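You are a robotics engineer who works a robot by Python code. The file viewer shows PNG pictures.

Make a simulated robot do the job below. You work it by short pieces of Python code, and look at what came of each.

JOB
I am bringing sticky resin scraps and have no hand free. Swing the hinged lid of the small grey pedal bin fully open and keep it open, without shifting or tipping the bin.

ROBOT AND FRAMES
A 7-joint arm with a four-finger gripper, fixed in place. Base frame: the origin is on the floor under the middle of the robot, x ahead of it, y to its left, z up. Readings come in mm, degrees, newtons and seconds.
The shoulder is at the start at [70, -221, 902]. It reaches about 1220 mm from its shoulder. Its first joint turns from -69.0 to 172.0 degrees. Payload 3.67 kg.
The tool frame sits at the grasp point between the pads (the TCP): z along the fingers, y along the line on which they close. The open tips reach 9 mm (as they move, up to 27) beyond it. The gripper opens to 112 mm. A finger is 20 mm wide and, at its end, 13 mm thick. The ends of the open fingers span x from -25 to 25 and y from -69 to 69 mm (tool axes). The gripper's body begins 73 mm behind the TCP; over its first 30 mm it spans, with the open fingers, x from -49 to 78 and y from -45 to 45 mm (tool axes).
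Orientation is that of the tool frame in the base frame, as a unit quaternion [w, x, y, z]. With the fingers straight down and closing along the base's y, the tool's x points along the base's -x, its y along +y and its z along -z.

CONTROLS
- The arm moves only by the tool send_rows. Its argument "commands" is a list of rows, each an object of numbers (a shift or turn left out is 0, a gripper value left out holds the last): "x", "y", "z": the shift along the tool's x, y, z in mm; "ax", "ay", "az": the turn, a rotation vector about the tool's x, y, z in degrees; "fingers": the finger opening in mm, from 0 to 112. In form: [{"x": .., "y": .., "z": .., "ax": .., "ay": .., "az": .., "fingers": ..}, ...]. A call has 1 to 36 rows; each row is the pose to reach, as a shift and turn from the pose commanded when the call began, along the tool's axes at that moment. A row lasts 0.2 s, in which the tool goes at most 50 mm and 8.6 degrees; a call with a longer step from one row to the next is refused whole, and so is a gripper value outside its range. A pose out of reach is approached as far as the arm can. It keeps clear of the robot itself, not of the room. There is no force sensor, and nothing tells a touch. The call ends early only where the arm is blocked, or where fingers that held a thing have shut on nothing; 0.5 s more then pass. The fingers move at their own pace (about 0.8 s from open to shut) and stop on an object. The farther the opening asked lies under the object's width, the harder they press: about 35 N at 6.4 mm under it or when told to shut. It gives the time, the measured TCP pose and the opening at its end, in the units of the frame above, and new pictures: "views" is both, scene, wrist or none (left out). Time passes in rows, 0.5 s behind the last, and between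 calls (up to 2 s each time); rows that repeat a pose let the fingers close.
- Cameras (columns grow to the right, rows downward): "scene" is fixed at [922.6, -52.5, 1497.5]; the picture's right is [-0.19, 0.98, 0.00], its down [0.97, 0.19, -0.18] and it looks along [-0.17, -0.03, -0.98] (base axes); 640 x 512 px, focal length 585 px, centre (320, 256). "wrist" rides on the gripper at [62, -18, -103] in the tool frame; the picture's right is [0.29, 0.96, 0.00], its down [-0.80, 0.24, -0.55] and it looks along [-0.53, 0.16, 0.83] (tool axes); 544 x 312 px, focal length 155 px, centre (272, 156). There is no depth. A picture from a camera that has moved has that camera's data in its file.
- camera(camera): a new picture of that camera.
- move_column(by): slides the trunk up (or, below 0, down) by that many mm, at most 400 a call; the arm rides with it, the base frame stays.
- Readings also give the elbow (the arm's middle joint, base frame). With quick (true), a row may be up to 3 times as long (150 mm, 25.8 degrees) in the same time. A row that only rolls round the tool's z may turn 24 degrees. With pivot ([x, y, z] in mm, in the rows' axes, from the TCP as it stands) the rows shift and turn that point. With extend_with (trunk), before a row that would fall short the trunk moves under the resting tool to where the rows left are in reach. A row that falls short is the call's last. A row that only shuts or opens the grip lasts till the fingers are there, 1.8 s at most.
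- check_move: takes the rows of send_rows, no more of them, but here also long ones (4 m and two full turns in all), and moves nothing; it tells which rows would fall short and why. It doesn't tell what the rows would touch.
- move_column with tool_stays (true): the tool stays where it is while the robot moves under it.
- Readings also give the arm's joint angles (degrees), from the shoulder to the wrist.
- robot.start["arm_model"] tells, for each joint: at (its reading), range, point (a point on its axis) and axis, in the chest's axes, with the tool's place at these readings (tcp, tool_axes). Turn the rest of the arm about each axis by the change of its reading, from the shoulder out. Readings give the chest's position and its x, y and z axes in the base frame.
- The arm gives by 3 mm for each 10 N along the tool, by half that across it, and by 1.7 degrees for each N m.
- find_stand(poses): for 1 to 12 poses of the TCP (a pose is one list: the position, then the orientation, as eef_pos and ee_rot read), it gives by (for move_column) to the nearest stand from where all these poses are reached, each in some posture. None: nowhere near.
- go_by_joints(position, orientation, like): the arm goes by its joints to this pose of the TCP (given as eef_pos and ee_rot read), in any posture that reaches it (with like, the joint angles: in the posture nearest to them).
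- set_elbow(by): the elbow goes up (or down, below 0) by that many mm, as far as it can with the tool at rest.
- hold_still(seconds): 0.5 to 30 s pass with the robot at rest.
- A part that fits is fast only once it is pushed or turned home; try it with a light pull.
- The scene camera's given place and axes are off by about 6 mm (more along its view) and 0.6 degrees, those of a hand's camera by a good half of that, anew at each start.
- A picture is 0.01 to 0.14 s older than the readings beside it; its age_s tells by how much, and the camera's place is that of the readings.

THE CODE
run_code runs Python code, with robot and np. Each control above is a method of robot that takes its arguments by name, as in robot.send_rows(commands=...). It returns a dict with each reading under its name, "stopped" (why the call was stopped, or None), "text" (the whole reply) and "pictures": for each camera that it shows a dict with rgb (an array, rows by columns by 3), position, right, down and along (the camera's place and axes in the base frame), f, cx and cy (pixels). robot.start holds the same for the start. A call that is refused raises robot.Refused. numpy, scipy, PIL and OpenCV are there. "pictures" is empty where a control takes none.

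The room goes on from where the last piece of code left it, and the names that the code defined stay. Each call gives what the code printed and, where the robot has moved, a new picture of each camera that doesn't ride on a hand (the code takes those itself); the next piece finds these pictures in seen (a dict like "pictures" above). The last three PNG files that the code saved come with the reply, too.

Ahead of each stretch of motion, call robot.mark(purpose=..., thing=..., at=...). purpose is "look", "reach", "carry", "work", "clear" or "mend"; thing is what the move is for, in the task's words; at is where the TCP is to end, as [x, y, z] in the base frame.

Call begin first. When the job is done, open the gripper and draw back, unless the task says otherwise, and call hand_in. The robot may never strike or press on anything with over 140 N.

Request:
begin()

```text
The code runs in /workdir/runs/start0.
clock: 0.0
eef_pos: [481.1, 213.4, 765.6]
ee_rot: [0.0, 0.0, 1.0, 0.0]
grip_width: 112.1
joint angles: [119.4, 5.6, 74.9, 114.3, 113.5, 68.6, -79.8]
elbow: [527.3, -237.0, 1148.7]
trunk travel left (down, up): [-350.0, 490.0]
chest position: [-0.1, -0.0, 901.1]
chest axes: [[1.0, 0.0, -0.0002], [0.0, 1.0, 0.0001], [0.0002, -0.0001, 1.0]]
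at 0 s; pictures: scene
```

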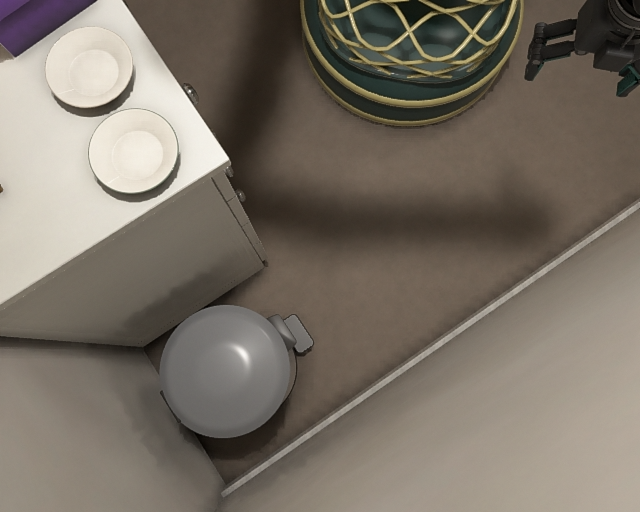

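```python
print(robot.start['text'])
print(robot.start['arm_model'])
from PIL import Image
s=robot.camera(camera='scene'); w=robot.camera(camera='wrist')
print(s['text'],w['text'])
S=s['pictures']['scene']; W=w['pictures']['wrist']
print({k:v for k,v in S.items() if k!='rgb'});print({k:v for k,v in W.items() if k!='rgb'})
Image.fromarray(S['rgb']).crop((130,270,350,480)).resize((1100,1050),Image.BICUBIC).save('a.png')
Image.fromarray(W['rgb']).resize((1088,624),Image.BICUBIC).save('b.png')
Image.fromarray(S['rgb']).resize((1280,1024),Image.BICUBIC).save('c.png')
```

```text
clock: 0.0
eef_pos: [481.1, 213.4, 765.6]
ee_rot: [0.0, 0.0, 1.0, 0.0]
grip_width: 112.1
joint angles: [119.4, 5.6, 74.9, 114.3, 113.5, 68.6, -79.8]
elbow: [527.3, -237.0, 1148.7]
trunk travel left (down, up): [-350.0, 490.0]
chest position: [-0.1, -0.0, 901.1]
chest axes: [[1.0, 0.0, -0.0002], [0.0, 1.0, 0.0001], [0.0002, -0.0001, 1.0]]
{'at': [119.4, 5.6, 74.92, 114.29, 113.49, 68.57, -79.78], 'range': [[-66.0, 170.0], [-23.0, 147.0], [-147.0, 147.0], [2.0, 144.0], [-164.0, 164.0], [-115.0, 115.0], [-172.0, 172.0]], 'point': [[69.8, -136.1, 0.1], [69.8, -221.4, 0.1], [205.1, -236.6, 76.4], [528.3, -237.0, 247.7], [535.0, -85.1, 205.1], [481.1, 213.9, 85.8], [481.1, 213.9, 30.8]], 'axis': [[0.0, -1.0, 0.0001], [0.4911, -0.0001, -0.8711], [0.8669, -0.0976, 0.4888], [-0.4521, 0.2591, 0.8535], [-0.1652, 0.916, -0.3655], [-0.9841, -0.1776, -0.0004], [0.0004, -0.0002, -1.0]], 'slides': [False, False, False, False, False, False, False], 'tcp': [481.2, 213.9, -135.7], 'tool_axes': [[-1.0, -0.0002, -0.0004], [-0.0002, 1.0, -0.0002], [0.0004, -0.0002, -1.0]]}
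taken taken
{'position': array([ 922.6,  -52.5, 1497.5]), 'right': array([-0.1949,  0.9808,  0.    ]), 'down': array([ 0.9651,  0.1918, -0.1781]), 'along': array([-0.1747, -0.0347, -0.984 ]), 'f': 585.1, 'cx': 320.0, 'cy': 256.0, 'age_s': 0.04}
{'position': array([420.6, 194.6, 868.3]), 'right': array([-2.875e-01,  9.577e-01,  7.000e-04]), 'down': array([0.7968, 0.2389, 0.555 ]), 'along': array([ 0.5313,  0.1601, -0.8319]), 'f': 155.4, 'cx': 272.0, 'cy': 156.0, 'age_s': 0.041}
at 0 s; pictures: a.png, b.png, c.png
```

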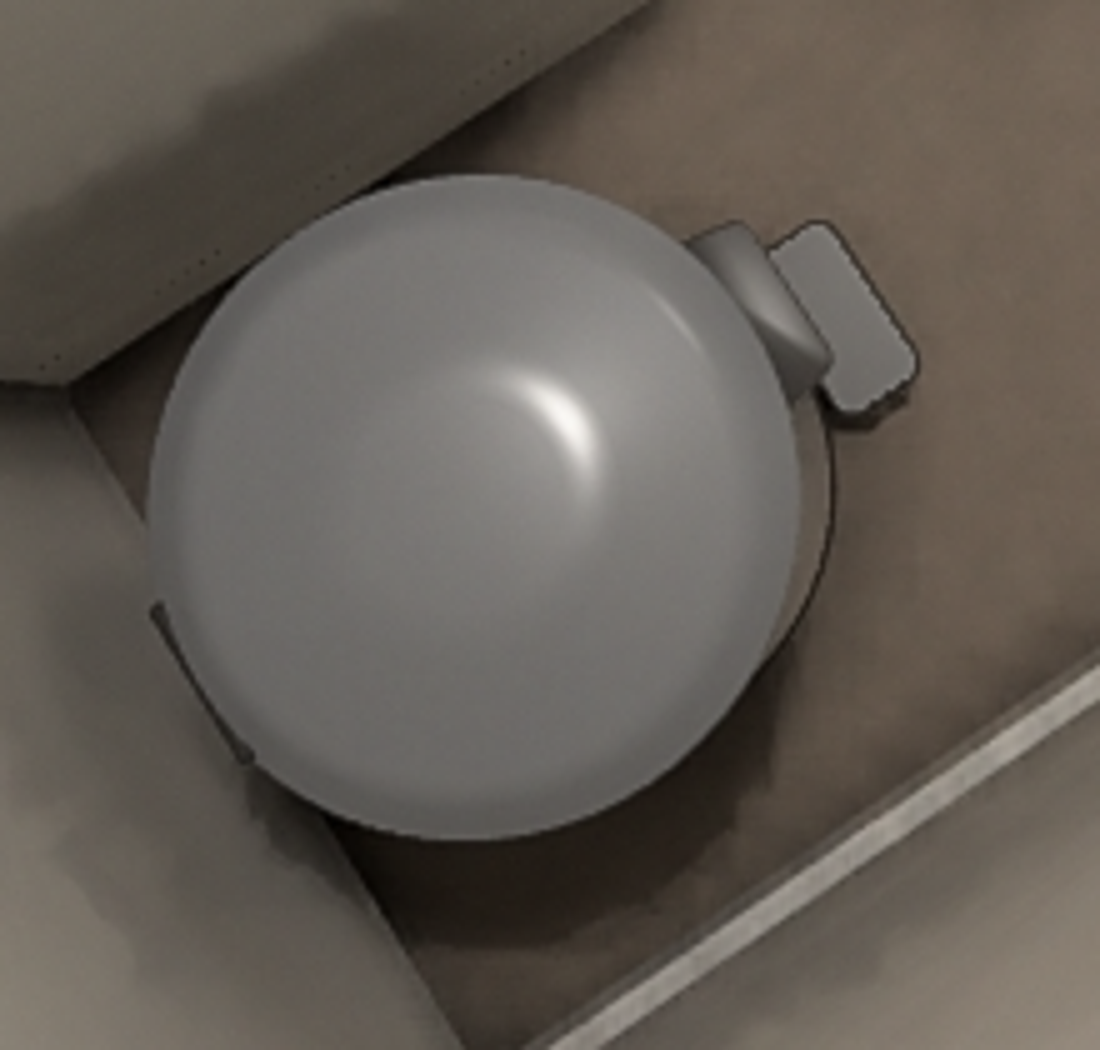

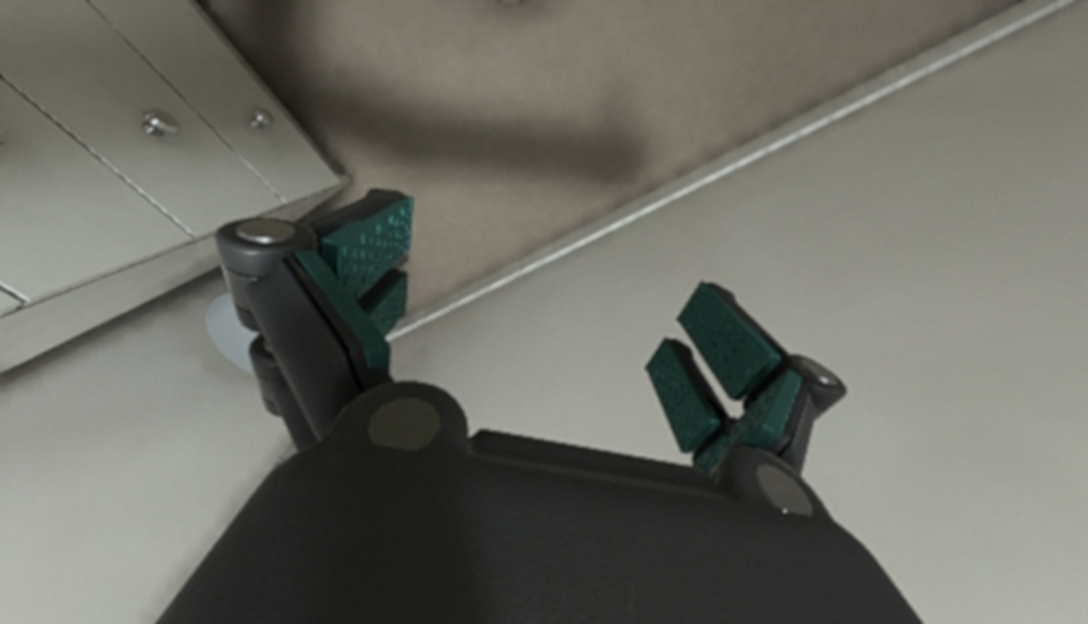

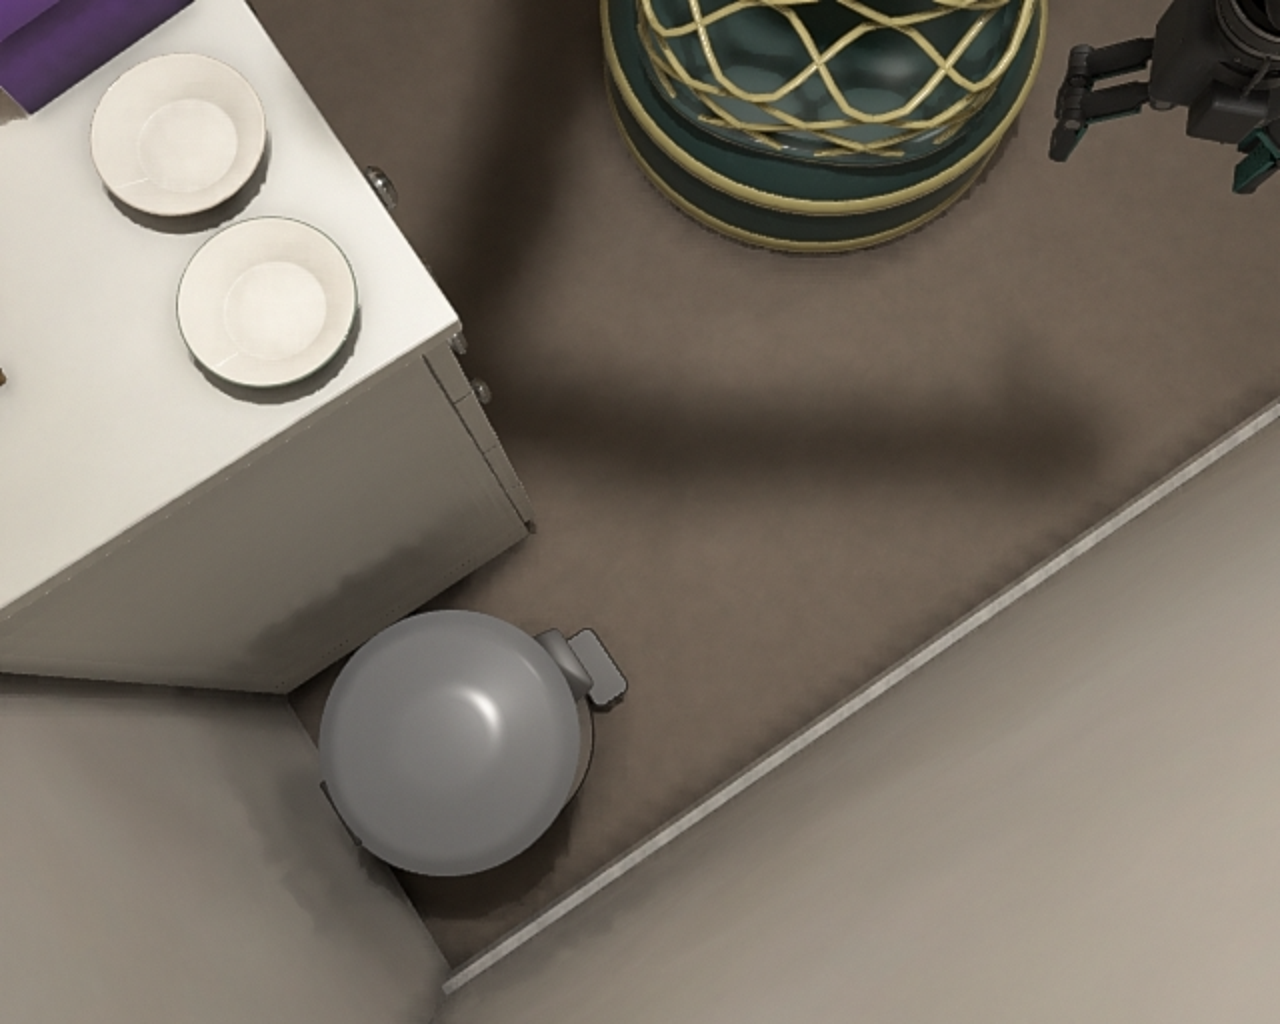

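```python
def ray(P,u,v):
    d=P['along']+P['right']*(u-P['cx'])/P['f']+P['down']*(v-P['cy'])/P['f']
    return d/np.linalg.norm(d)
def onz(P,u,v,z):
    d=ray(P,u,v); return P['position']+d*(z-P['position'][2])/d[2]
def proj(P,p):
    d=np.array(p,float)-P['position']; a=d@P['along']
    return np.array([P['cx']+P['f']*(d@P['right'])/a,P['cy']+P['f']*(d@P['down'])/a])
np.set_printoptions(precision=1,suppress=True)
c=lambda x,y:(130+x/5,270+y/5)
for n,uv in dict(ped1=c(825,215),ped2=c(925,370),ped3=c(845,420),ped4=c(770,250),tab1=c(740,220),tab2=c(833,362),h1=c(157,605),h2=c(250,762),lidc=c(475,507),lidl=c(149,507),lidr=c(800,507),lidt=c(475,174),lidb=c(475,841),baser=c(835,490)).items():
    print(n,[onz(S,*uv,z) for z in (0,30,250,300)])
for n,uv in dict(cabfloor=(266,265),cabback=(144,347),corner=(225,487),wall=(640,200),basefront=(405,127),basel=(301,20),baser=(524,10)).items():
    print(n,onz(S,*uv,0))
for z in (600,700,800,900): print(onz(S,231,162,z))
print(proj(S,[0,0,0]))
Image.fromarray(S['rgb']).crop((255,300,325,370)).resize((1050,1050),Image.LANCZOS).save('a.png')
```

```text
ped1 [array([ 814.4, -139.1,    0. ]), array([ 816.6, -137.4,   30. ]), array([ 832.5, -124.7,  250. ]), array([ 836.1, -121.8,  300. ])]
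ped2 [array([881.3, -73.6,   0. ]), array([882.1, -73.2,  30. ]), array([888.2, -70.1, 250. ]), array([889.6, -69.4, 300. ])]
ped3 [array([ 913.7, -108.3,    0. ]), array([ 913.8, -107.2,   30. ]), array([915.1, -99. , 250. ]), array([915.4, -97.1, 300. ])]
ped4 [array([ 837.3, -163. ,    0. ]), array([ 839. , -160.8,   30. ]), array([ 851.6, -144.6,  250. ]), array([ 854.4, -140.9,  300. ])]
tab1 [array([ 825.4, -181.2,    0. ]), array([ 827.3, -178.6,   30. ]), array([ 841.6, -159.7,  250. ]), array([ 844.8, -155.4,  300. ])]
tab2 [array([ 886.4, -120.1,    0. ]), array([ 887.2, -118.7,   30. ]), array([ 892.5, -108.8,  250. ]), array([ 893.7, -106.6,  300. ])]
h1 [array([1069.9, -426.9,    0. ]), array([1066.9, -419.4,   30. ]), array([1045.3, -364.4,  250. ]), array([1040.4, -351.9,  300. ])]
h2 [array([1134.5, -363.4,    0. ]), array([1130.3, -357.2,   30. ]), array([1099.1, -311.5,  250. ]), array([1092. , -301.1,  300. ])]
lidc [array([ 992.1, -281.9,    0. ]), array([ 990.7, -277.3,   30. ]), array([ 980.5, -243.6,  250. ]), array([ 978.2, -235.9,  300. ])]
lidl [array([1024. , -442.5,    0. ]), array([1022. , -434.7,   30. ]), array([1007.1, -377.4,  250. ]), array([1003.7, -364.4,  300. ])]
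lidr [array([ 960.3, -121.8,    0. ]), array([ 959.5, -120.4,   30. ]), array([ 954. , -110.2,  250. ]), array([ 952.7, -107.9,  300. ])]
lidt [array([ 828.8, -319.3,    0. ]), array([ 830.7, -313.9,   30. ]), array([ 844.5, -274.7,  250. ]), array([ 847.6, -265.8,  300. ])]
lidb [array([1149.5, -245.9,    0. ]), array([1144.9, -242. ,   30. ]), array([1111.6, -213.6,  250. ]), array([1104. , -207.1,  300. ])]
baser [array([ 948.6, -106.2,    0. ]), array([ 948.1, -105.2,   30. ]), array([944.3, -97.3, 250. ]), array([943.4, -95.5, 300. ])]
cabfloor [ 707.3 -238.1    0. ]
cabback [ 973.  -496.4    0. ]
corner [1260.6 -220.4    0. ]
wall [343.9 696.1   0. ]
basefront [263.5  51.3   0. ]
basel [   7.1 -288.8    0. ]
baser [-145.5  320.8    0. ]
[ 640.7 -254.2  600. ]
[ 672.1 -231.7  700. ]
[ 703.5 -209.2  800. ]
[ 734.9 -186.8  900. ]
[402.9  36.1]
at 0 s; pictures: a.png
```

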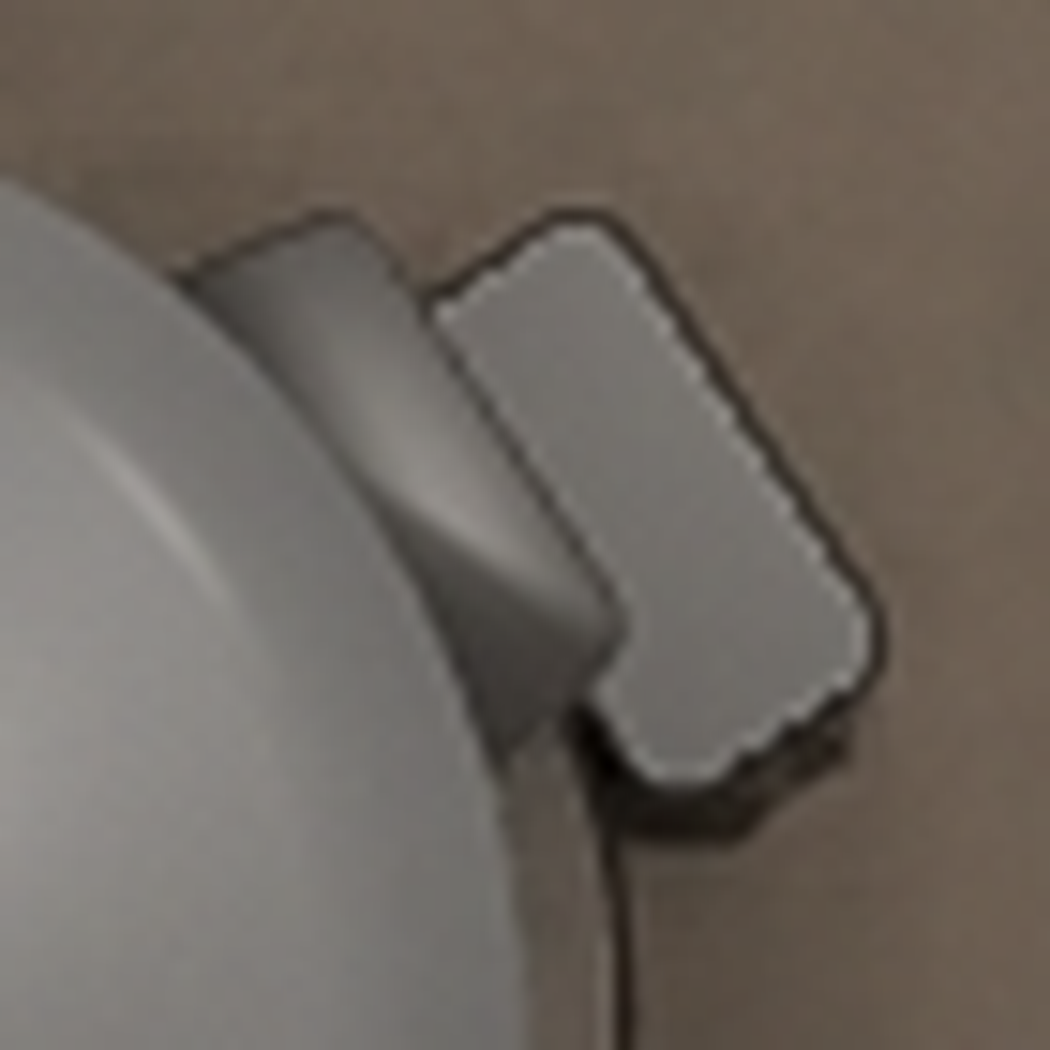

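```python
import cv2
from scipy.optimize import least_squares
from scipy.spatial.transform import Rotation as Rot
pts=[c(149,507),c(800,507),c(475,174),c(475,841),c(690,245),c(795,405),c(250,765),c(330,812),c(385,186),c(240,275),c(700,745),c(600,815)]
def fitc(z):
    P=np.array([onz(S,*p,z)[:2] for p in pts])
    r=least_squares(lambda x:np.linalg.norm(P-x[:2],axis=1)-x[2],[980,-240,130]); return r.x
K=8
im=np.array(Image.fromarray(W['rgb']).crop((80,110,220,210)).resize((140*K,100*K),Image.BICUBIC))
for z,col in ((200,(255,0,0)),(250,(0,255,0)),(300,(0,0,255)),(350,(255,255,0)),(400,(255,0,255))):
    x=fitc(z);print(z,x)
    for a in np.linspace(0,2*np.pi,100):
        u=(proj(W,[x[0]+x[2]*np.cos(a),x[1]+x[2]*np.sin(a),z])-[80,110])*K
        cv2.circle(im,(int(u[0]),int(u[1])),1,col,-1)
Image.fromarray(im).save('a.png')
print(proj(W,[707.3,-238.1,0])*2,proj(W,[1260,-220,0])*2)
M=robot.start['arm_model']
at=np.array(M['at']);PT=np.array(M['point']);AX=np.array(M['axis']);RG=np.array(M['range'])
def fk(q,cz=901.1):
    R=np.eye(3);t=np.zeros(3);P=[]
    for i in range(7):
        P.append(R@PT[i]+t)
        Ri=Rot.from_rotvec(AX[i]/np.linalg.norm(AX[i])*np.radians(q[i]-at[i])).as_matrix()
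        t=t+R@(PT[i]-Ri@PT[i]);R=R@Ri
    o=np.array([0,0,cz])
    return R@np.array(M['tcp'])+t+o,R@np.array(M['tool_axes']).T,np.array(P)+o
print(fk(at))
print(fk(np.zeros(7)))
```

```text
200 [ 980.  -252.   143.4]
250 [ 977.8 -244.3  137.9]
300 [ 975.6 -236.6  132.4]
350 [ 973.4 -228.9  126.8]
400 [ 971.2 -221.2  121.3]
[352.  174.3] [363.8 336.8]
(array([481.2, 213.9, 765.4]), array([[-1., -0.,  0.],
       [-0.,  1., -0.],
       [-0., -0., -1.]]), array([[  69.8, -136.1,  901.2],
       [  69.8, -221.4,  901.2],
       [ 205.1, -236.6,  977.5],
       [ 528.3, -237. , 1148.8],
       [ 535. ,  -85.1, 1106.2],
       [ 481.1,  213.9,  986.9],
       [ 481.1,  213.9,  931.9]]))
(array([  70.2, -221.5, -320.3]), array([[-1., -0.,  0.],
       [-0.,  1., -0.],
       [-0., -0., -1.]]), array([[  69.8, -136.1,  901.2],
       [  69.8, -221.4,  901.2],
       [  69.8, -221.4,  745.1],
       [  33.4, -221.5,  381.2],
       [  70. , -221.5,  227.6],
       [  70.1, -221.5,  -98.8],
       [  70.1, -221.5, -153.8]]))
at 0 s; pictures: a.png
```

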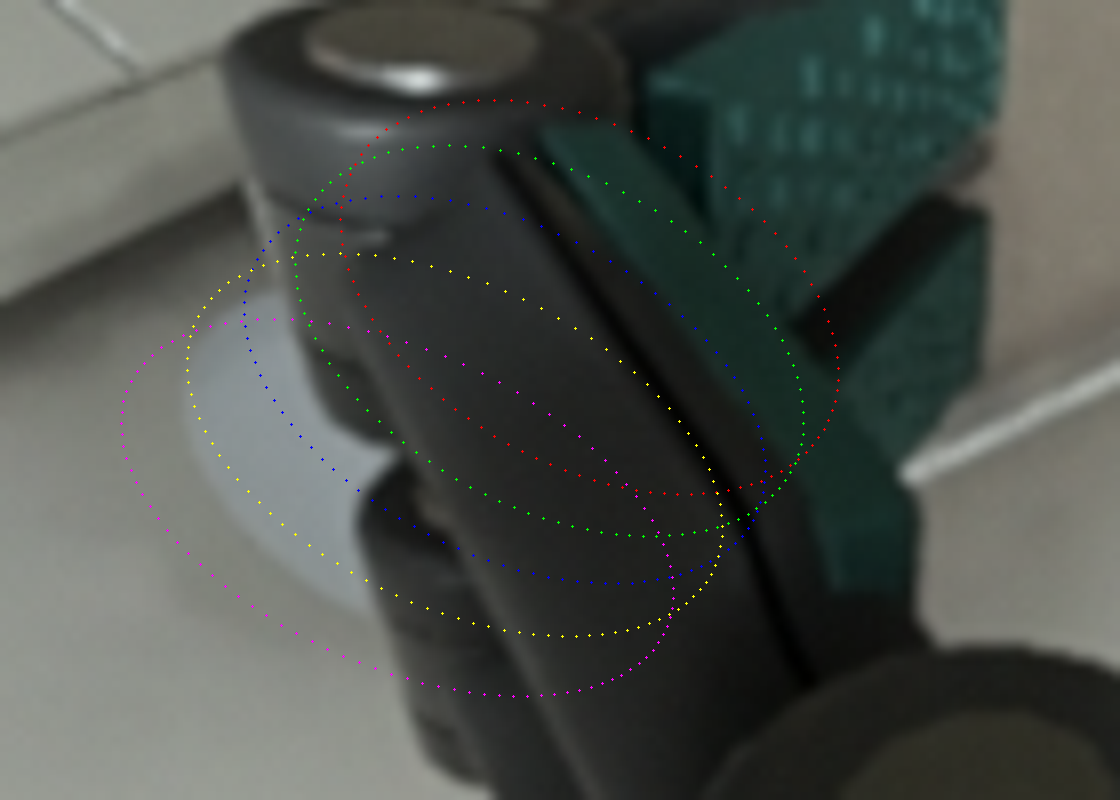

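```python
z0=352
tab=(onz(S,*c(740,220),z0)+onz(S,*c(833,362),z0))/2; hin=(onz(S,*c(157,605),z0)+onz(S,*c(250,762),z0))/2
e=tab-hin; L=np.linalg.norm(e); e/=L; k=np.array([0,0,1.]); sd=np.cross(e,k)
print(tab,hin,L,e*1000,sd*1000)
def ori(p,yaw=0):
    p=np.radians(p); z=-e*np.cos(p)-k*np.sin(p); x=-sd
    return Rot.from_rotvec(k*np.radians(yaw)).as_matrix()@np.array([x,np.cross(z,x),z]).T
def quat(R):
    q=Rot.from_matrix(R).as_quat(); return [q[3],q[0],q[1],q[2]]
def mat(q): return Rot.from_quat([q[1],q[2],q[3],q[0]]).as_matrix()
cabc=np.array([700,-212,790.]); er=np.array([-.707,.707,0]); sr=np.array([.707,.707,0])
def dcab(p):
    d=p-cabc; v=np.array([d@er,d@sr,d[2]]); 
    return np.linalg.norm(np.maximum(v,0))+min(v.max(),0)
def dwall(p): return (np.array([1260,-220,0])-p)@sr
def clear(q,cz=901):
    t,R,P=fk(q,cz); ch=[P[1],P[3],P[4],P[5],t]; out=[]
    for a,b in zip(ch[:-1],ch[1:]):
        ps=[a+(b-a)*u for u in np.linspace(0,1,15)]
        out.append(min(min(dcab(p),dwall(p)) for p in ps))
    return np.array(out)
def ik(p,R,q0,cz=901,w=0.02):
    def f(q):
        t,Rq,_=fk(q,cz); return np.r_[t-p,300*Rot.from_matrix(Rq@R.T).as_rotvec(),w*(q-q0)]
    return least_squares(f,np.clip(q0,RG[:,0]+.1,RG[:,1]-.1),bounds=(RG[:,0],RG[:,1])).x
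from scipy.spatial.transform import Slerp
p0=np.array(robot.start['eef_pos']);R0=mat(robot.start['ee_rot'])
R1=ori(20); p1=tab+e*80-R1[:,2]*27+k*0
sl=Slerp([0,1],Rot.from_matrix([R0,R1])); print(np.degrees(Rot.from_matrix(R1@R0.T).magnitude()))
q=at.copy()
for u in np.linspace(0,1,7)[1:]:
    q=ik(p0+(p1-p0)*u,sl(u).as_matrix(),q); print(q,fk(q)[2][3],clear(q))
for a in range(0,106,15):
    R=ori(20+a*0.27); ar=np.radians(a); tip=hin+(L-18)*(e*np.cos(ar)+k*np.sin(ar))-13*(k*np.cos(ar)-e*np.sin(ar))
    q=ik(tip-R[:,2]*27,R,q); print(a,q,fk(q)[2][3],clear(q))
def rows_for(poses,pc,Rc,f=None):
    out=[]
    for i,(p,R) in enumerate(poses):
        d=Rc.T@(p-pc); r=np.degrees(Rot.from_matrix(Rc.T@R).as_rotvec())
        row=dict(x=float(d[0]),y=float(d[1]),z=float(d[2]),ax=float(r[0]),ay=float(r[1]),az=float(r[2]))
        if f is not None: row['fingers']=float(f[i] if hasattr(f,'__len__') else f)
        out.append(row)
    return out
print(robot.check_move(commands=rows_for([(p1,R1),(tip-R[:,2]*27,R)],p0,R0))['text'])
```

```text
[ 871.6 -127.6  352. ] [1060.  -314.6  352. ] 265.47742876041167 [-709.6  704.6    0. ] [704.6 709.6  -0. ]
81.73260082338805
[118.1   3.3  66.5 112.2 107.   72.7 -87.5] [ 536.2 -217.9 1134.2] [345.1 347.  223.5 223.5]
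[116.2  -0.1  57.5 109.4  99.   75.2 -93.5] [ 544.9 -189.2 1113.4] [338.2 315.2 208.5 208.5]
[113.1  -4.4  48.  105.4  90.3  76.6 -98.1] [ 554.4 -154.2 1081.3] [323.5 282.1 199.6 199.6]
[ 108.2   -9.    38.    99.8   81.3   77.6 -101.4] [ 563.3 -117.9 1033.6] [293.1 250.2 197.2 197.2]
[ 101.2  -13.1   27.7   92.1   72.6   78.7 -104.2] [569.1 -87.  967.6] [253.4 222.9 201.  201. ]
[  91.9  -15.8   17.2   81.4   64.2   80.  -107.5] [568.1 -69.2 883. ] [215.4 203.5 210.4 185.8]
0 [  89.8  -11.2   13.6   74.2   60.9   73.4 -111.4] [ 578.1 -111.9  864. ] [173.5 151.3 156.  180.8]
15 [  98.2   -8.8   16.5   82.    62.5   70.5 -113.4] [ 581.9 -131.5  939.6] [205.1 140.1 140.1 180.8]
30 [ 105.2   -5.3   18.6   86.3   64.4   66.3 -117.9] [ 577.5 -162.  1003.6] [245.9 141.  129.1 180.8]
45 [ 110.5   -1.    19.9   87.1   67.    61.3 -124.9] [ 568.7 -199.9 1050.8] [279.7 161.4 111.9 180.8]
60 [ 113.4    3.6   20.8   84.5   70.8   56.4 -134.4] [ 560.3 -241.  1076.7] [291.9 184.2 101.1 180.8]
75 [ 113.8    8.1   22.1   78.5   76.1   52.2 -146.3] [ 556.4 -281.1 1078.6] [284.4 196.6 106.8 181. ]
90 [ 111.2   12.1   24.8   69.2   82.6   49.6 -160.4] [ 558.8 -315.8 1055.3] [257.8 190.3 107.7 181.2]
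105 [ 107.    13.7   25.7   58.4   90.    46.6 -172. ] [ 566.1 -329.2 1018.7] [224.  167.6  95.8 176.7]
would fall short: row 2 (row 2: joint 7 at its end (1 is at the shoulder); short by 13.0 mm and 1.0 degrees; another posture of the arm reaches the last pose; with extend_with the robot looks for a place from which the rows are in reach)
at 0 s; pictures: scene
```

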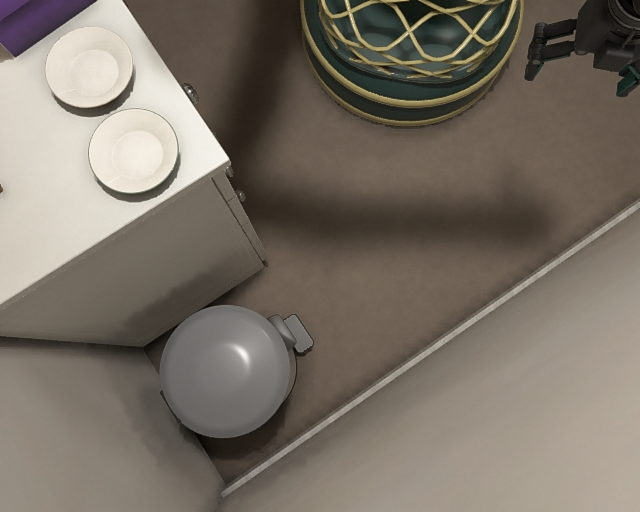

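```python
qh=np.array([89.8,-11.2,13.6,74.2,60.9,73.4,-111.4])
for cz in (901,980):
  for pe,ye in ((25,0),(35,0),(42,0),(25,-10),(35,-10),(35,-20),(25,-20)):
    q=qh.copy();cl=[];q7=[]
    for a in range(0,106,15):
        R=ori(20+a/105*(pe-20),ye*a/105); ar=np.radians(a); tip=hin+(L-18)*(e*np.cos(ar)+k*np.sin(ar))-13*(k*np.cos(ar)-e*np.sin(ar))
        q=ik(tip-R[:,2]*27,R,q,cz); cl.append(clear(q,cz).min())
    print(cz,pe,ye,np.array(cl),q)
# cabinet height from both views
def tri(obs):
    A=np.zeros((3,3));b=np.zeros(3)
    for P,u,v in obs:
        d=ray(P,u,v);N=np.eye(3)-np.outer(d,d);A+=N;b+=N@P['position']
    x=np.linalg.solve(A,b); return x,[proj(P,x)-[u,v] for P,u,v in obs]
print(tri([(S,240,195),(W,77,62)]),tri([(S,240,195),(W,130,59)]))
for z in (700,750,800): print(z,onz(S,212,178,z),onz(S,0,306,z)@sr,onz(S,231,162,z)@sr)
print(onz(S,263,262,0),onz(S,144,347,0)@sr,onz(S,266,265,0)@sr)
```

```text
901 25 0 [151.2 147.6 141.8 127.3 108.6  95.3  91.1  77.9] [ 106.2    5.8   13.8   63.2   66.5   50.5 -141.9]
901 35 0 [151.2 144.3 136.1 121.  104.  100.1  98.8  86.7] [ 107.     9.7   19.6   61.4   76.1   47.5 -155.5]
901 42 0 [151.2 142.  132.4 116.3 102.2 103.4 103.6  92. ] [ 106.6   12.5   24.5   59.    83.4   47.4 -166.4]
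901 25 -10 [151.2 147.9 143.1 131.5 116.6 107.  103.   86.7] [ 102.4    4.8   17.6   55.    74.7   59.3 -147.4]
901 35 -10 [151.2 144.7 137.7 124.9 112.5 110.7 109.9  95. ] [ 103.4    8.3   23.2   53.9   81.7   56.8 -157.4]
901 35 -20 [151.2 145.  138.7 128.3 119.4 118.7 115.6  94.5] [  98.8    6.1   26.    43.6   86.7   65.7 -159.5]
901 25 -20 [151.2 148.1 143.7 134.1 122.6 115.2 109.   84.7] [  97.4    3.    20.7   43.8   81.1   68.  -152.4]
980 25 0 [158.8 151.1 145.  131.7 115.2 104.1 100.1  86.6] [  98.9    4.6   13.    57.6   64.9   49.8 -138.9]
980 35 0 [158.8 148.  140.  126.6 111.8 109.3 108.2  96.5] [ 100.2    8.3   18.6   56.6   73.9   45.9 -151.9]
980 42 0 [158.8 145.9 136.7 122.2 110.9 113.4 113.9 101.4] [ 100.1   11.1   23.6   54.7   81.3   45.1 -163. ]
980 25 -10 [158.8 151.6 146.6 136.3 123.2 115.9 111.8  94.2] [  94.9    3.7   17.2   48.7   73.3   58.2 -145.6]
980 35 -10 [158.8 148.5 141.5 130.5 120.9 120.3 119.4 104.1] [  96.4    7.1   22.8   48.5   80.1   55.1 -155.3]
980 35 -20 [158.8 148.8 143.  134.3 127.3 128.5 125.9 102.1] [  91.2    4.7   26.4   36.6   85.4   63.9 -158.9]
980 25 -20 [158.8 151.9 147.2 138.9 129.5 124.  117.9  89. ] [  89.1    1.7   21.    35.4   80.    66.6 -152.4]
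(array([ 611.5, -288.4,  370.9]), [array([ -5.3, -11.4]), array([11.2,  9. ])]) (array([ 588.8, -305.4,  190.6]), [array([0.9, 1.4]), array([-1.1, -1. ])])
700 [ 700.5 -252.9  700. ] 310.25186006859917 311.3414672039385
750 [ 714.5 -240.3  750. ] 329.36840175708824 330.3896949654471
800 [ 728.4 -227.8  800. ] 348.48494344557724 349.4379227269556
[ 701.1 -247.4    0. ] 336.9308738719189 331.7523611416852
at 0 s; pictures: none, as the robot has not moved
```

```python
R1=ori(20); tip1=tab+e*65+k*(-12); p1=tip1-R1[:,2]*27
sl=Slerp([0,1],Rot.from_matrix([R0,R1]))
def ease(n,r=3):
    v=np.array([min(1,(i+1)/(r+.5),(n-i)/(r+.5)) for i in range(n)]); return np.minimum(np.cumsum(v)/v.sum(),1)
us=ease(16)
poses=[(p0+(p1-p0)*u,sl(u).as_matrix()) for u in us]
rows=rows_for(poses,p0,R0,[max(0,112-14*(i+1)) for i in range(16)])
print(robot.check_move(commands=rows)['text'])
robot.mark(purpose='reach',thing='lid of the small grey pedal bin',at=[float(v) for v in p1])
r=robot.send_rows(commands=rows,views='both'); print(r['text'])
pc,Rc=p1,R1
S1,W1=r['pictures']['scene'],r['pictures']['wrist']; r1=r
print(clear(r['joint angles'],r['chest position'][2]) if 'joint angles' in r else r.keys())
Image.fromarray(W1['rgb']).resize((1632,936),Image.BICUBIC).save('b.png')
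```

```text
every row is in reach
clock: 3.6
eef_pos: [808.1, -64.2, 349.9]
ee_rot: [0.219, -0.314, 0.756, -0.532]
grip_width: 0.0
joint angles: [88.9, -10.7, 22.0, 79.2, 58.1, 83.7, -110.7]
elbow: [576.1, -108.9, 854.8]
joints allow a turn about the tool's z of: [360.0, -60.0]
trunk travel left (down, up): [-350.0, 490.0]
chest position: [0.4, 0.9, 902.1]
chest axes: [[1.0, 0.0002, -0.0003], [-0.0002, 1.0, 0.0], [0.0003, 0.0, 1.0]]
[172.  163.1 180.3 182.9]
at 4 s; pictures: scene, b.png
```

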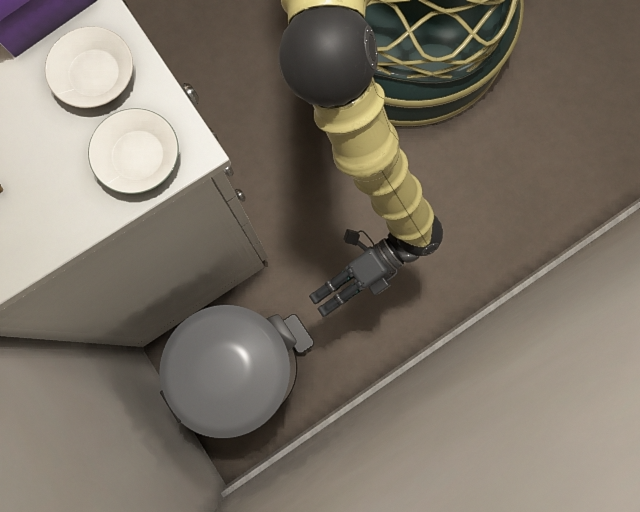

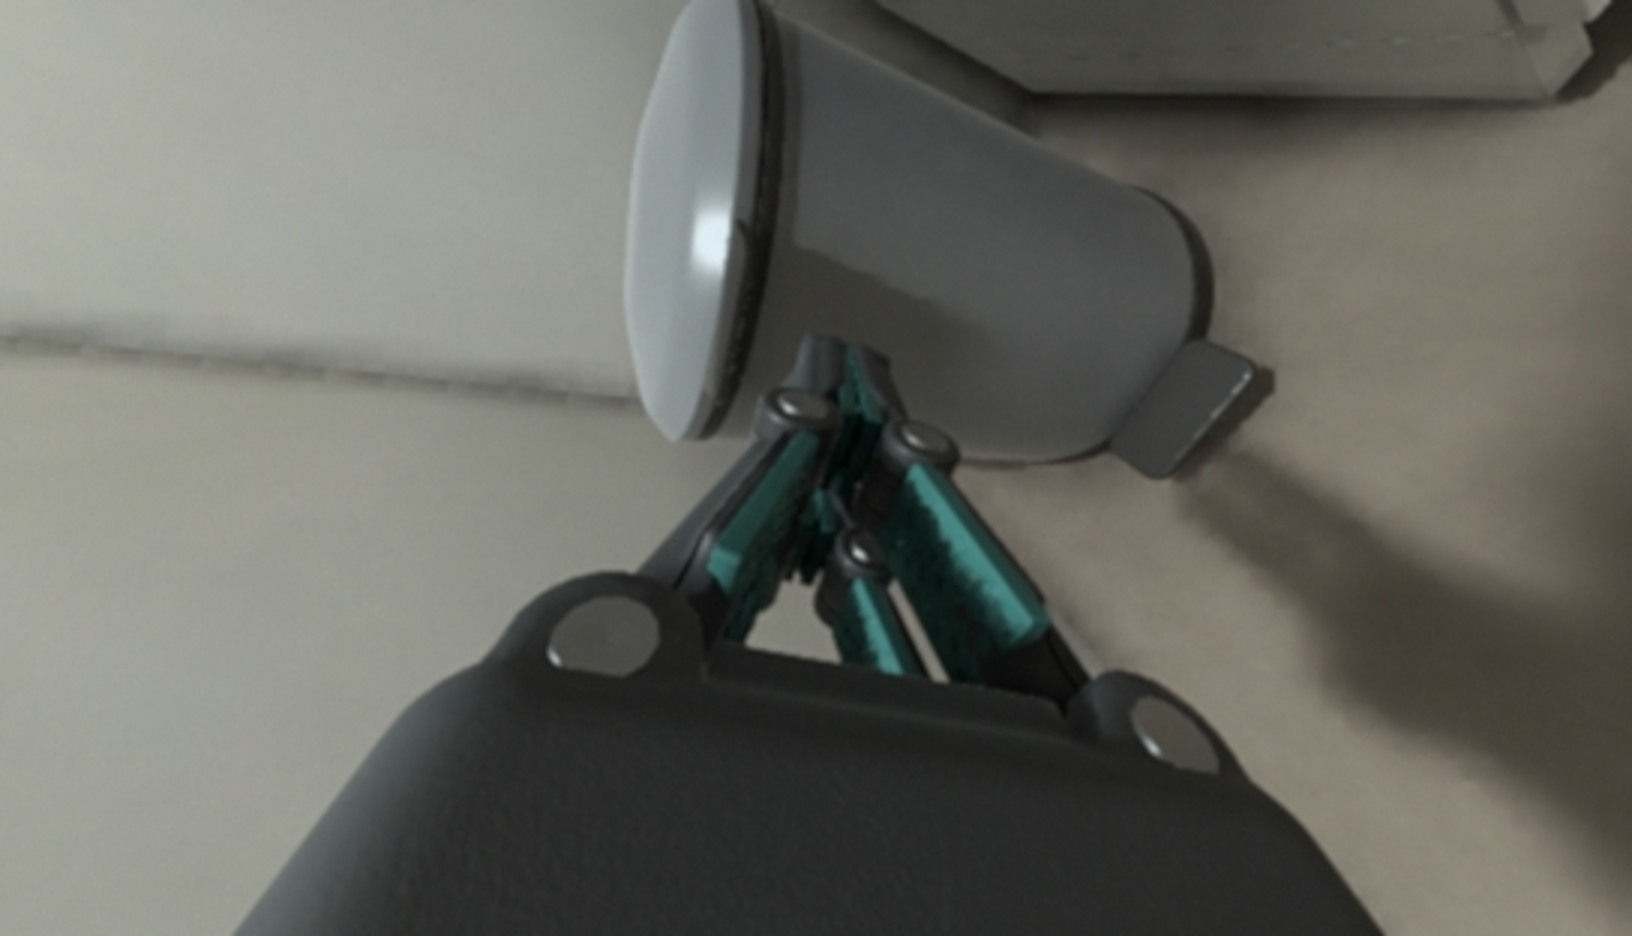

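```python
def avg(cam,n=8):
    Ps=[robot.camera(camera=cam)['pictures'][cam] for _ in range(n)]
    P=dict(Ps[-1]);P['rgb']=np.mean([p['rgb'].astype(float) for p in Ps],0);return P
def crop(P,box,K,name,gain=1,marks=()):
    a=np.clip(P['rgb'][box[1]:box[3],box[0]:box[2]].astype(np.float32)*gain,0,255)
    a=np.clip(cv2.resize(a,None,fx=K,fy=K,interpolation=cv2.INTER_CUBIC),0,255).astype(np.uint8).copy()
    for p,col in marks:
        u=(proj(P,p)-box[:2])*K; cv2.circle(a,(int(u[0]),int(u[1])),2,col,-1)
    Image.fromarray(a).save(name)
W1=avg('wrist');S1=avg('scene')
print(W1['position'])
crop(W1,(200,50,310,160),10,'a.png',1.8)
crop(S1,(255,270,365,370),10,'b.png',1.6,[(tip1+Rc[:,0]*a+Rc[:,1]*b,(255,0,0)) for a in(-25,25) for b in (-13,13)])
```

```text
[700.6 -45.2 400.8]
at 4 s; pictures: a.png, b.png
```

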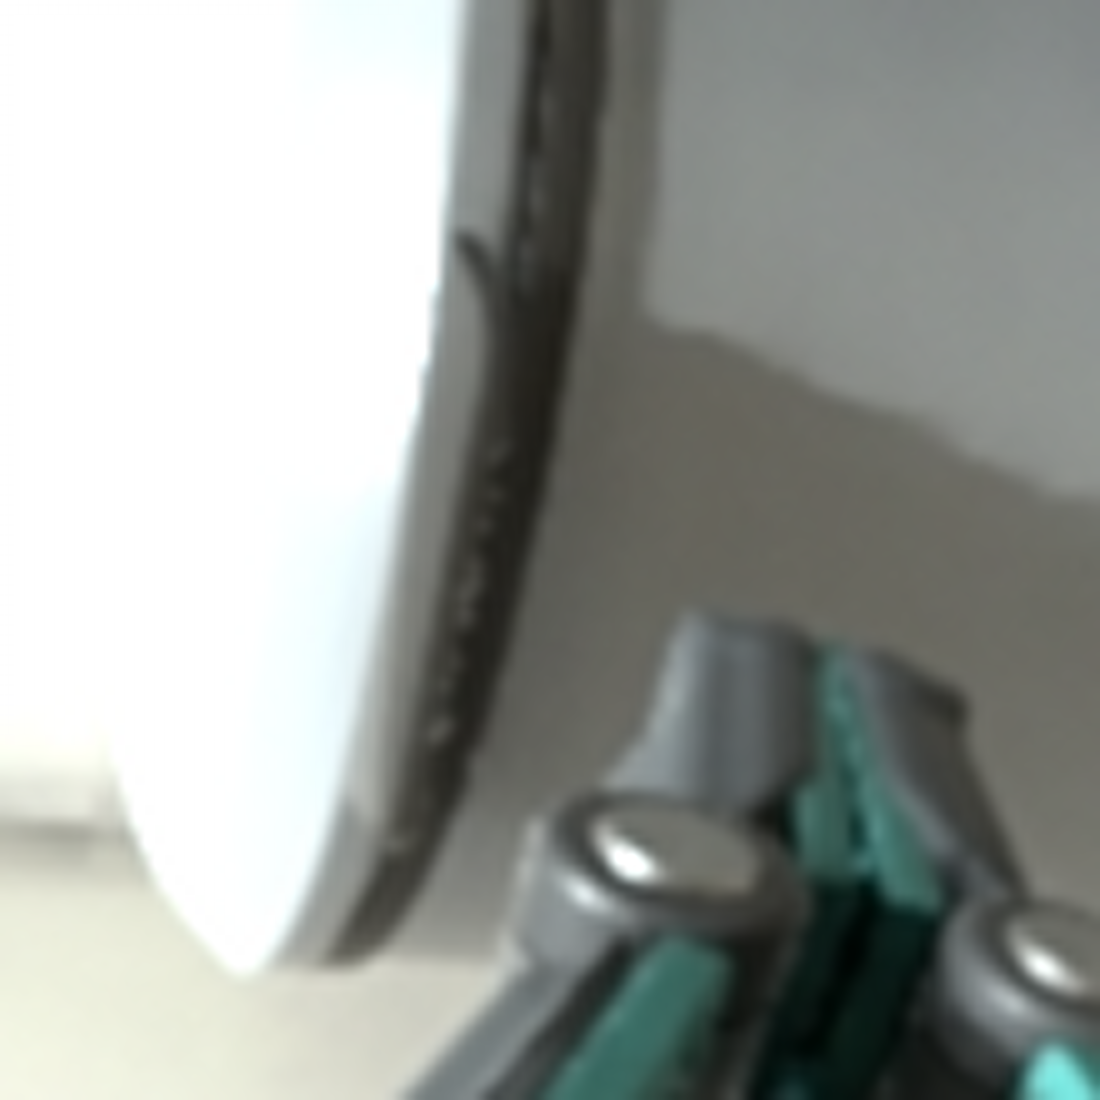

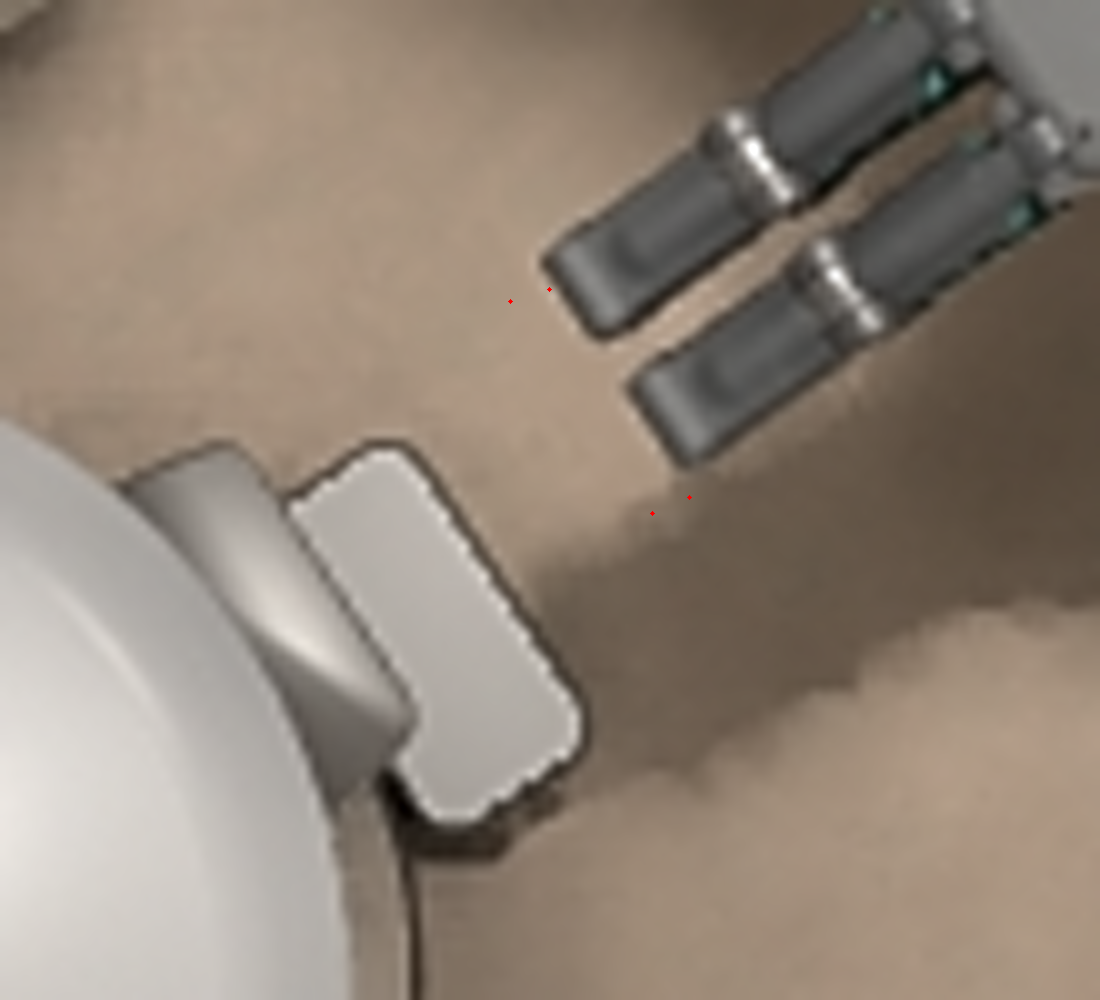

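```python
pm=np.array(r1['eef_pos']);Rm=mat(r1['ee_rot']);print(pm-pc)
def shift(P,du=3.1,dv=-4.0):
    Q=dict(P);Q['cx']=P['cx']+du;Q['cy']=P['cy']+dv;return Q
Sc=shift(S1)
wc=lambda x,y:(200+x/10,50+y/10); sc=lambda x,y:(255+x/10,270+y/10)
def B(p): d=np.array(p)-hin; return np.array([d@e,d@sd,p[2]])
for SS in (S1,Sc):
  for n,a,b in (('tab1',sc(228,440),wc(497,320)),('tab2',sc(418,722),wc(385,835)),('ped1',sc(392,430),(1262/3,362/3)),('ped2',sc(598,732),(1165/3,487/3)),('cab',(266,265),(1555/3,97/3)),('cabb',(144,347),(1030/3,92/3)),('tip',sc(540,262),wc(685,610))):
    x,res=tri([(SS,*a),(W1,*b)]);print(n,x,B(x),res, Rm.T@(x-pm) if n=='tip' else '')
t,Rq,PP=fk(r1['joint angles'],902.1)
crop(S1,(290,180,470,330),6,'b.png',1.6,[(p,(255,0,0)) for p in list(PP[5:])+[W1['position'],pm,pm-Rm[:,2]*73]])
crop(W1,(200,50,350,230),6,'a.png',1.5,[(pm+Rm@np.array([25,y,z]),(255,0,0)) for y in(-13,0,13) for z in (0,20,27)])
```

```text
[ 0.6 -0.3  0.7]
tab1 [ 849.2 -150.   353. ] [265.6 -31.7 353. ] [array([0.5, 0.5]), array([ 0.1, -1.5])] 
tab2 [ 894.6 -103.6  353.7] [266.   33.2 353.7] [array([0.1, 0. ]), array([-0. , -0.2])] 
ped1 [ 818.9 -137.6   56.7] [295.7 -44.2  56.7] [array([0.1, 0. ]), array([ 0. , -0.1])] 
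ped2 [881.  -72.8  49.3] [297.4  45.5  49.3] [array([0.4, 0.1]), array([-0. , -0.5])] 
cab [ 715.1 -232.8   22.8] [ 302.4 -184.9   22.8] [array([0.6, 1.9]), array([ 5.7, -4.7])] 
cabb [ 974.9 -490.4   13.1] [ -63.5 -184.7   13.1] [array([0.6, 1.1]), array([ 0.5, -1.3])] 
tip [802.8 -97.3 353. ] [335.6 -27.  353. ] [array([0.5, 0.3]), array([ 0.1, -1.6])] [27.2 -9.5 17.5]
tab1 [ 857.5 -155.1  350.4] [256.1 -29.4 350.4] [array([0.3, 0.3]), array([ 0. , -0.9])] 
tab2 [ 903.5 -107.2  351.6] [257.2  36.9 351.6] [array([0.5, 0.3]), array([ 0. , -0.8])] 
ped1 [ 828.3 -144.9   29.6] [284.  -42.8  29.6] [array([0., 0.]), array([ 0. , -0.1])] 
ped2 [891.7 -76.5  27.9] [287.2  50.4  27.9] [array([1.2, 0.4]), array([-0. , -1.5])] 
cab [ 719.7 -243.6   -3.7] [ 291.5 -189.3   -3.7] [array([0.1, 0.4]), array([ 1.3, -1.1])] 
cabb [ 984.4 -500.6    2.3] [ -77.4 -185.2    2.3] [array([0.1, 0.1]), array([ 0.1, -0.2])] 
tip [ 811.4 -101.8  348.9] [326.4 -24.1 348.9] [array([0.6, 0.4]), array([ 0.1, -1.7])] [24.3 -8.8 27.5]
at 4 s; pictures: b.png, a.png
```

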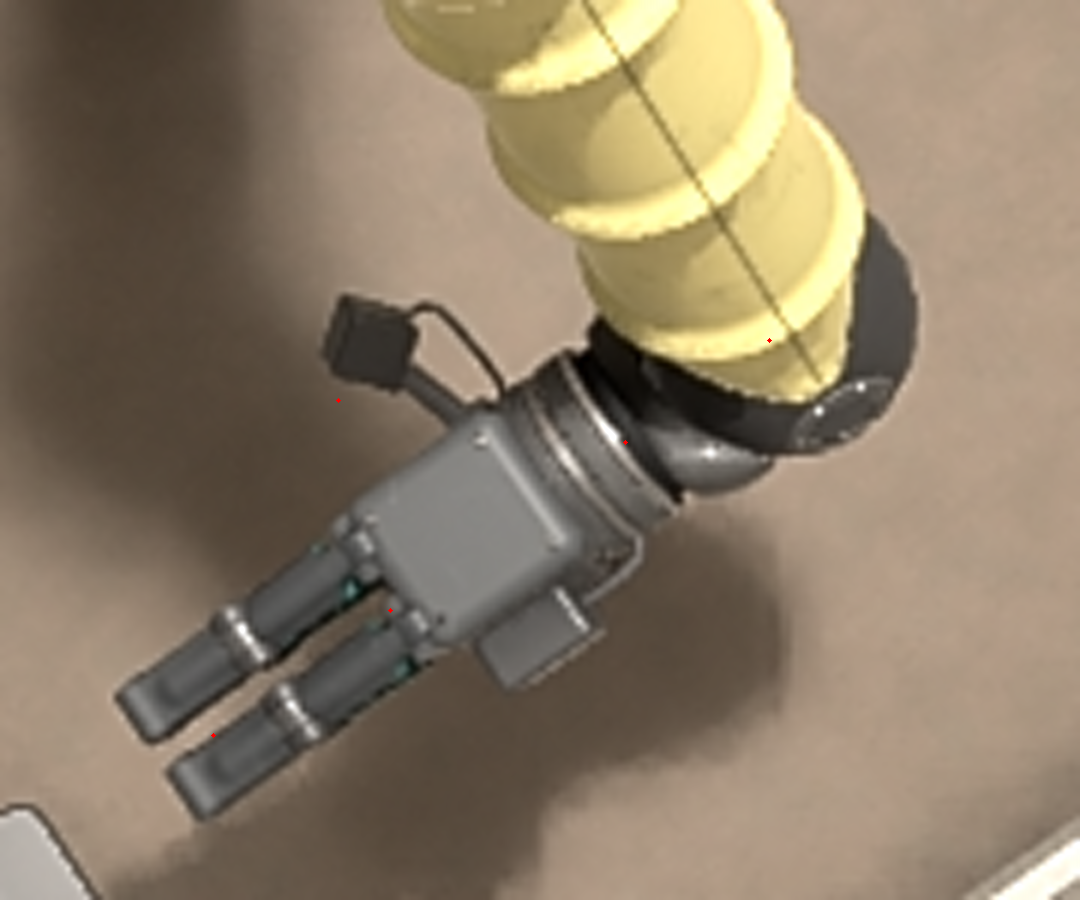

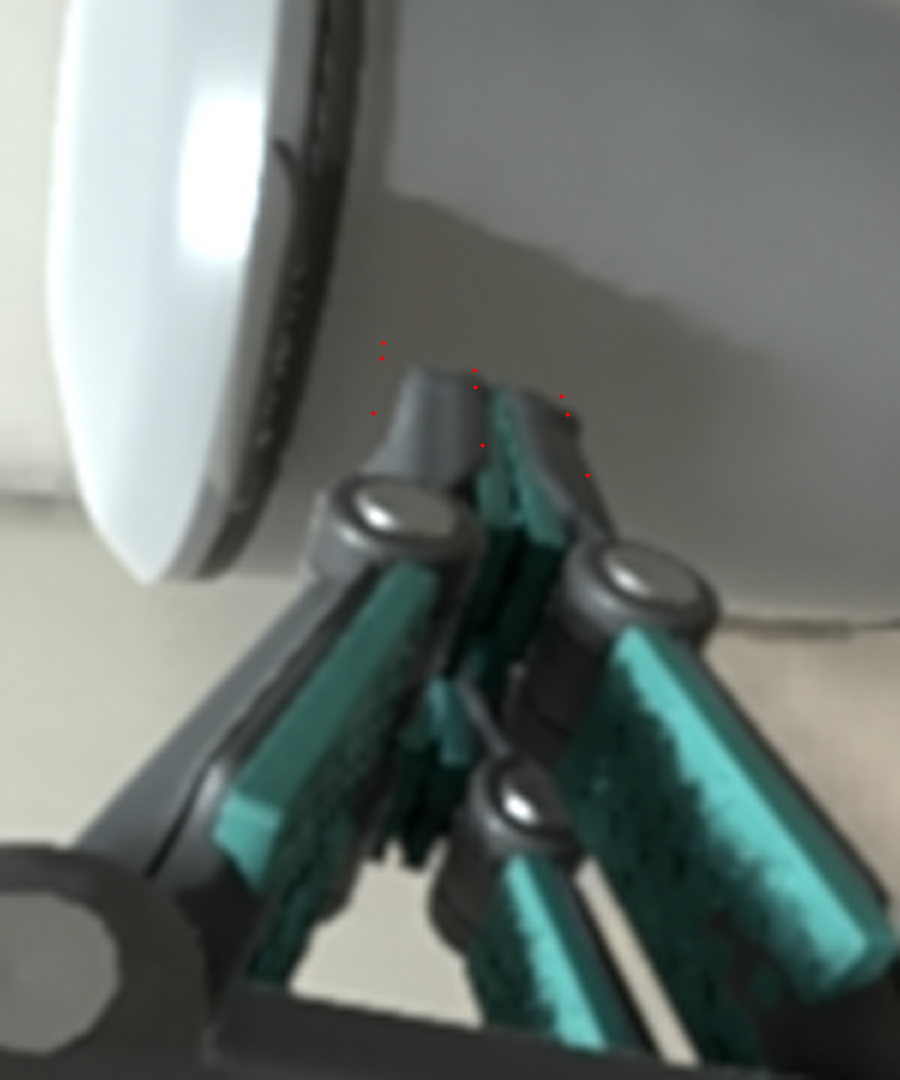

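```python
P_=np.array([onz(Sc,*p,352)[:2] for p in pts])
x=least_squares(lambda x:np.linalg.norm(P_-x[:2],axis=1)-x[2],[980,-240,130]).x
cen=np.array([x[0],x[1],0]);print(x,B(cen))
print(B(onz(Sc,*c(157,605),348)),B(onz(Sc,*c(250,762),348)))
def circ(r,z,col,a0=-100,a1=100): return [(cen+k*z+r*(e*np.cos(a)+sd*np.sin(a)),col) for a in np.radians(np.arange(a0,a1,4))]
def oncyl(P,u,v,r):
    d=ray(P,u,v);o=P['position']-cen;a=d[:2]@d[:2];b=o[:2]@d[:2];cc=o[:2]@o[:2]-r*r
    return P['position']+d*(-b-np.sqrt(b*b-a*cc))/a
def tang(P,u,v):
    d=ray(P,u,v);o=P['position']-cen;t=-(o[:2]@d[:2])/(d[:2]@d[:2]);p=o+d*t;return np.linalg.norm(p[:2]),p[2]
for u in (457,522,550,600,660): print(u,B(oncyl(W1,*wc(u,100),126)))
for uv in (wc(245,975),wc(310,965),wc(350,965),wc(450,955),(1000/3,462/3),(900/3,65/3),(1100/3,172/3),(800/3,10/3)): print(tang(W1,*uv))
crop(W1,(195,0,345,170),6,'a.png',1.3,circ(126.5,347,(255,0,0))+circ(126.5,356,(0,255,0),-180,180)+circ(124,335,(255,255,0)))
```

```text
[ 981.8 -232.7  126.4] [113.2   3.    0. ]
[ -9.3 -32.  348. ] [-10.1  37.4 348. ]
457 [229.  -46.5 353. ]
522 [228.1 -48.6 345.1]
550 [227.7 -49.5 341.6]
600 [226.9 -51.1 335.3]
660 [225.9 -53.2 327.4]
(np.float64(129.16923958641823), np.float64(353.56275732967845))
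(np.float64(126.3832571071109), np.float64(341.0564458627272))
(np.float64(125.84603252014651), np.float64(333.1373400105341))
(np.float64(122.38778170920722), np.float64(312.41049570074773))
(np.float64(128.0964734781582), np.float64(63.234863964252554))
(np.float64(123.09377844563694), np.float64(255.16713876854644))
(np.float64(120.34191505803336), np.float64(75.39843790346833))
(np.float64(124.54068706445352), np.float64(316.78985893449783))
at 4 s; pictures: a.png
```

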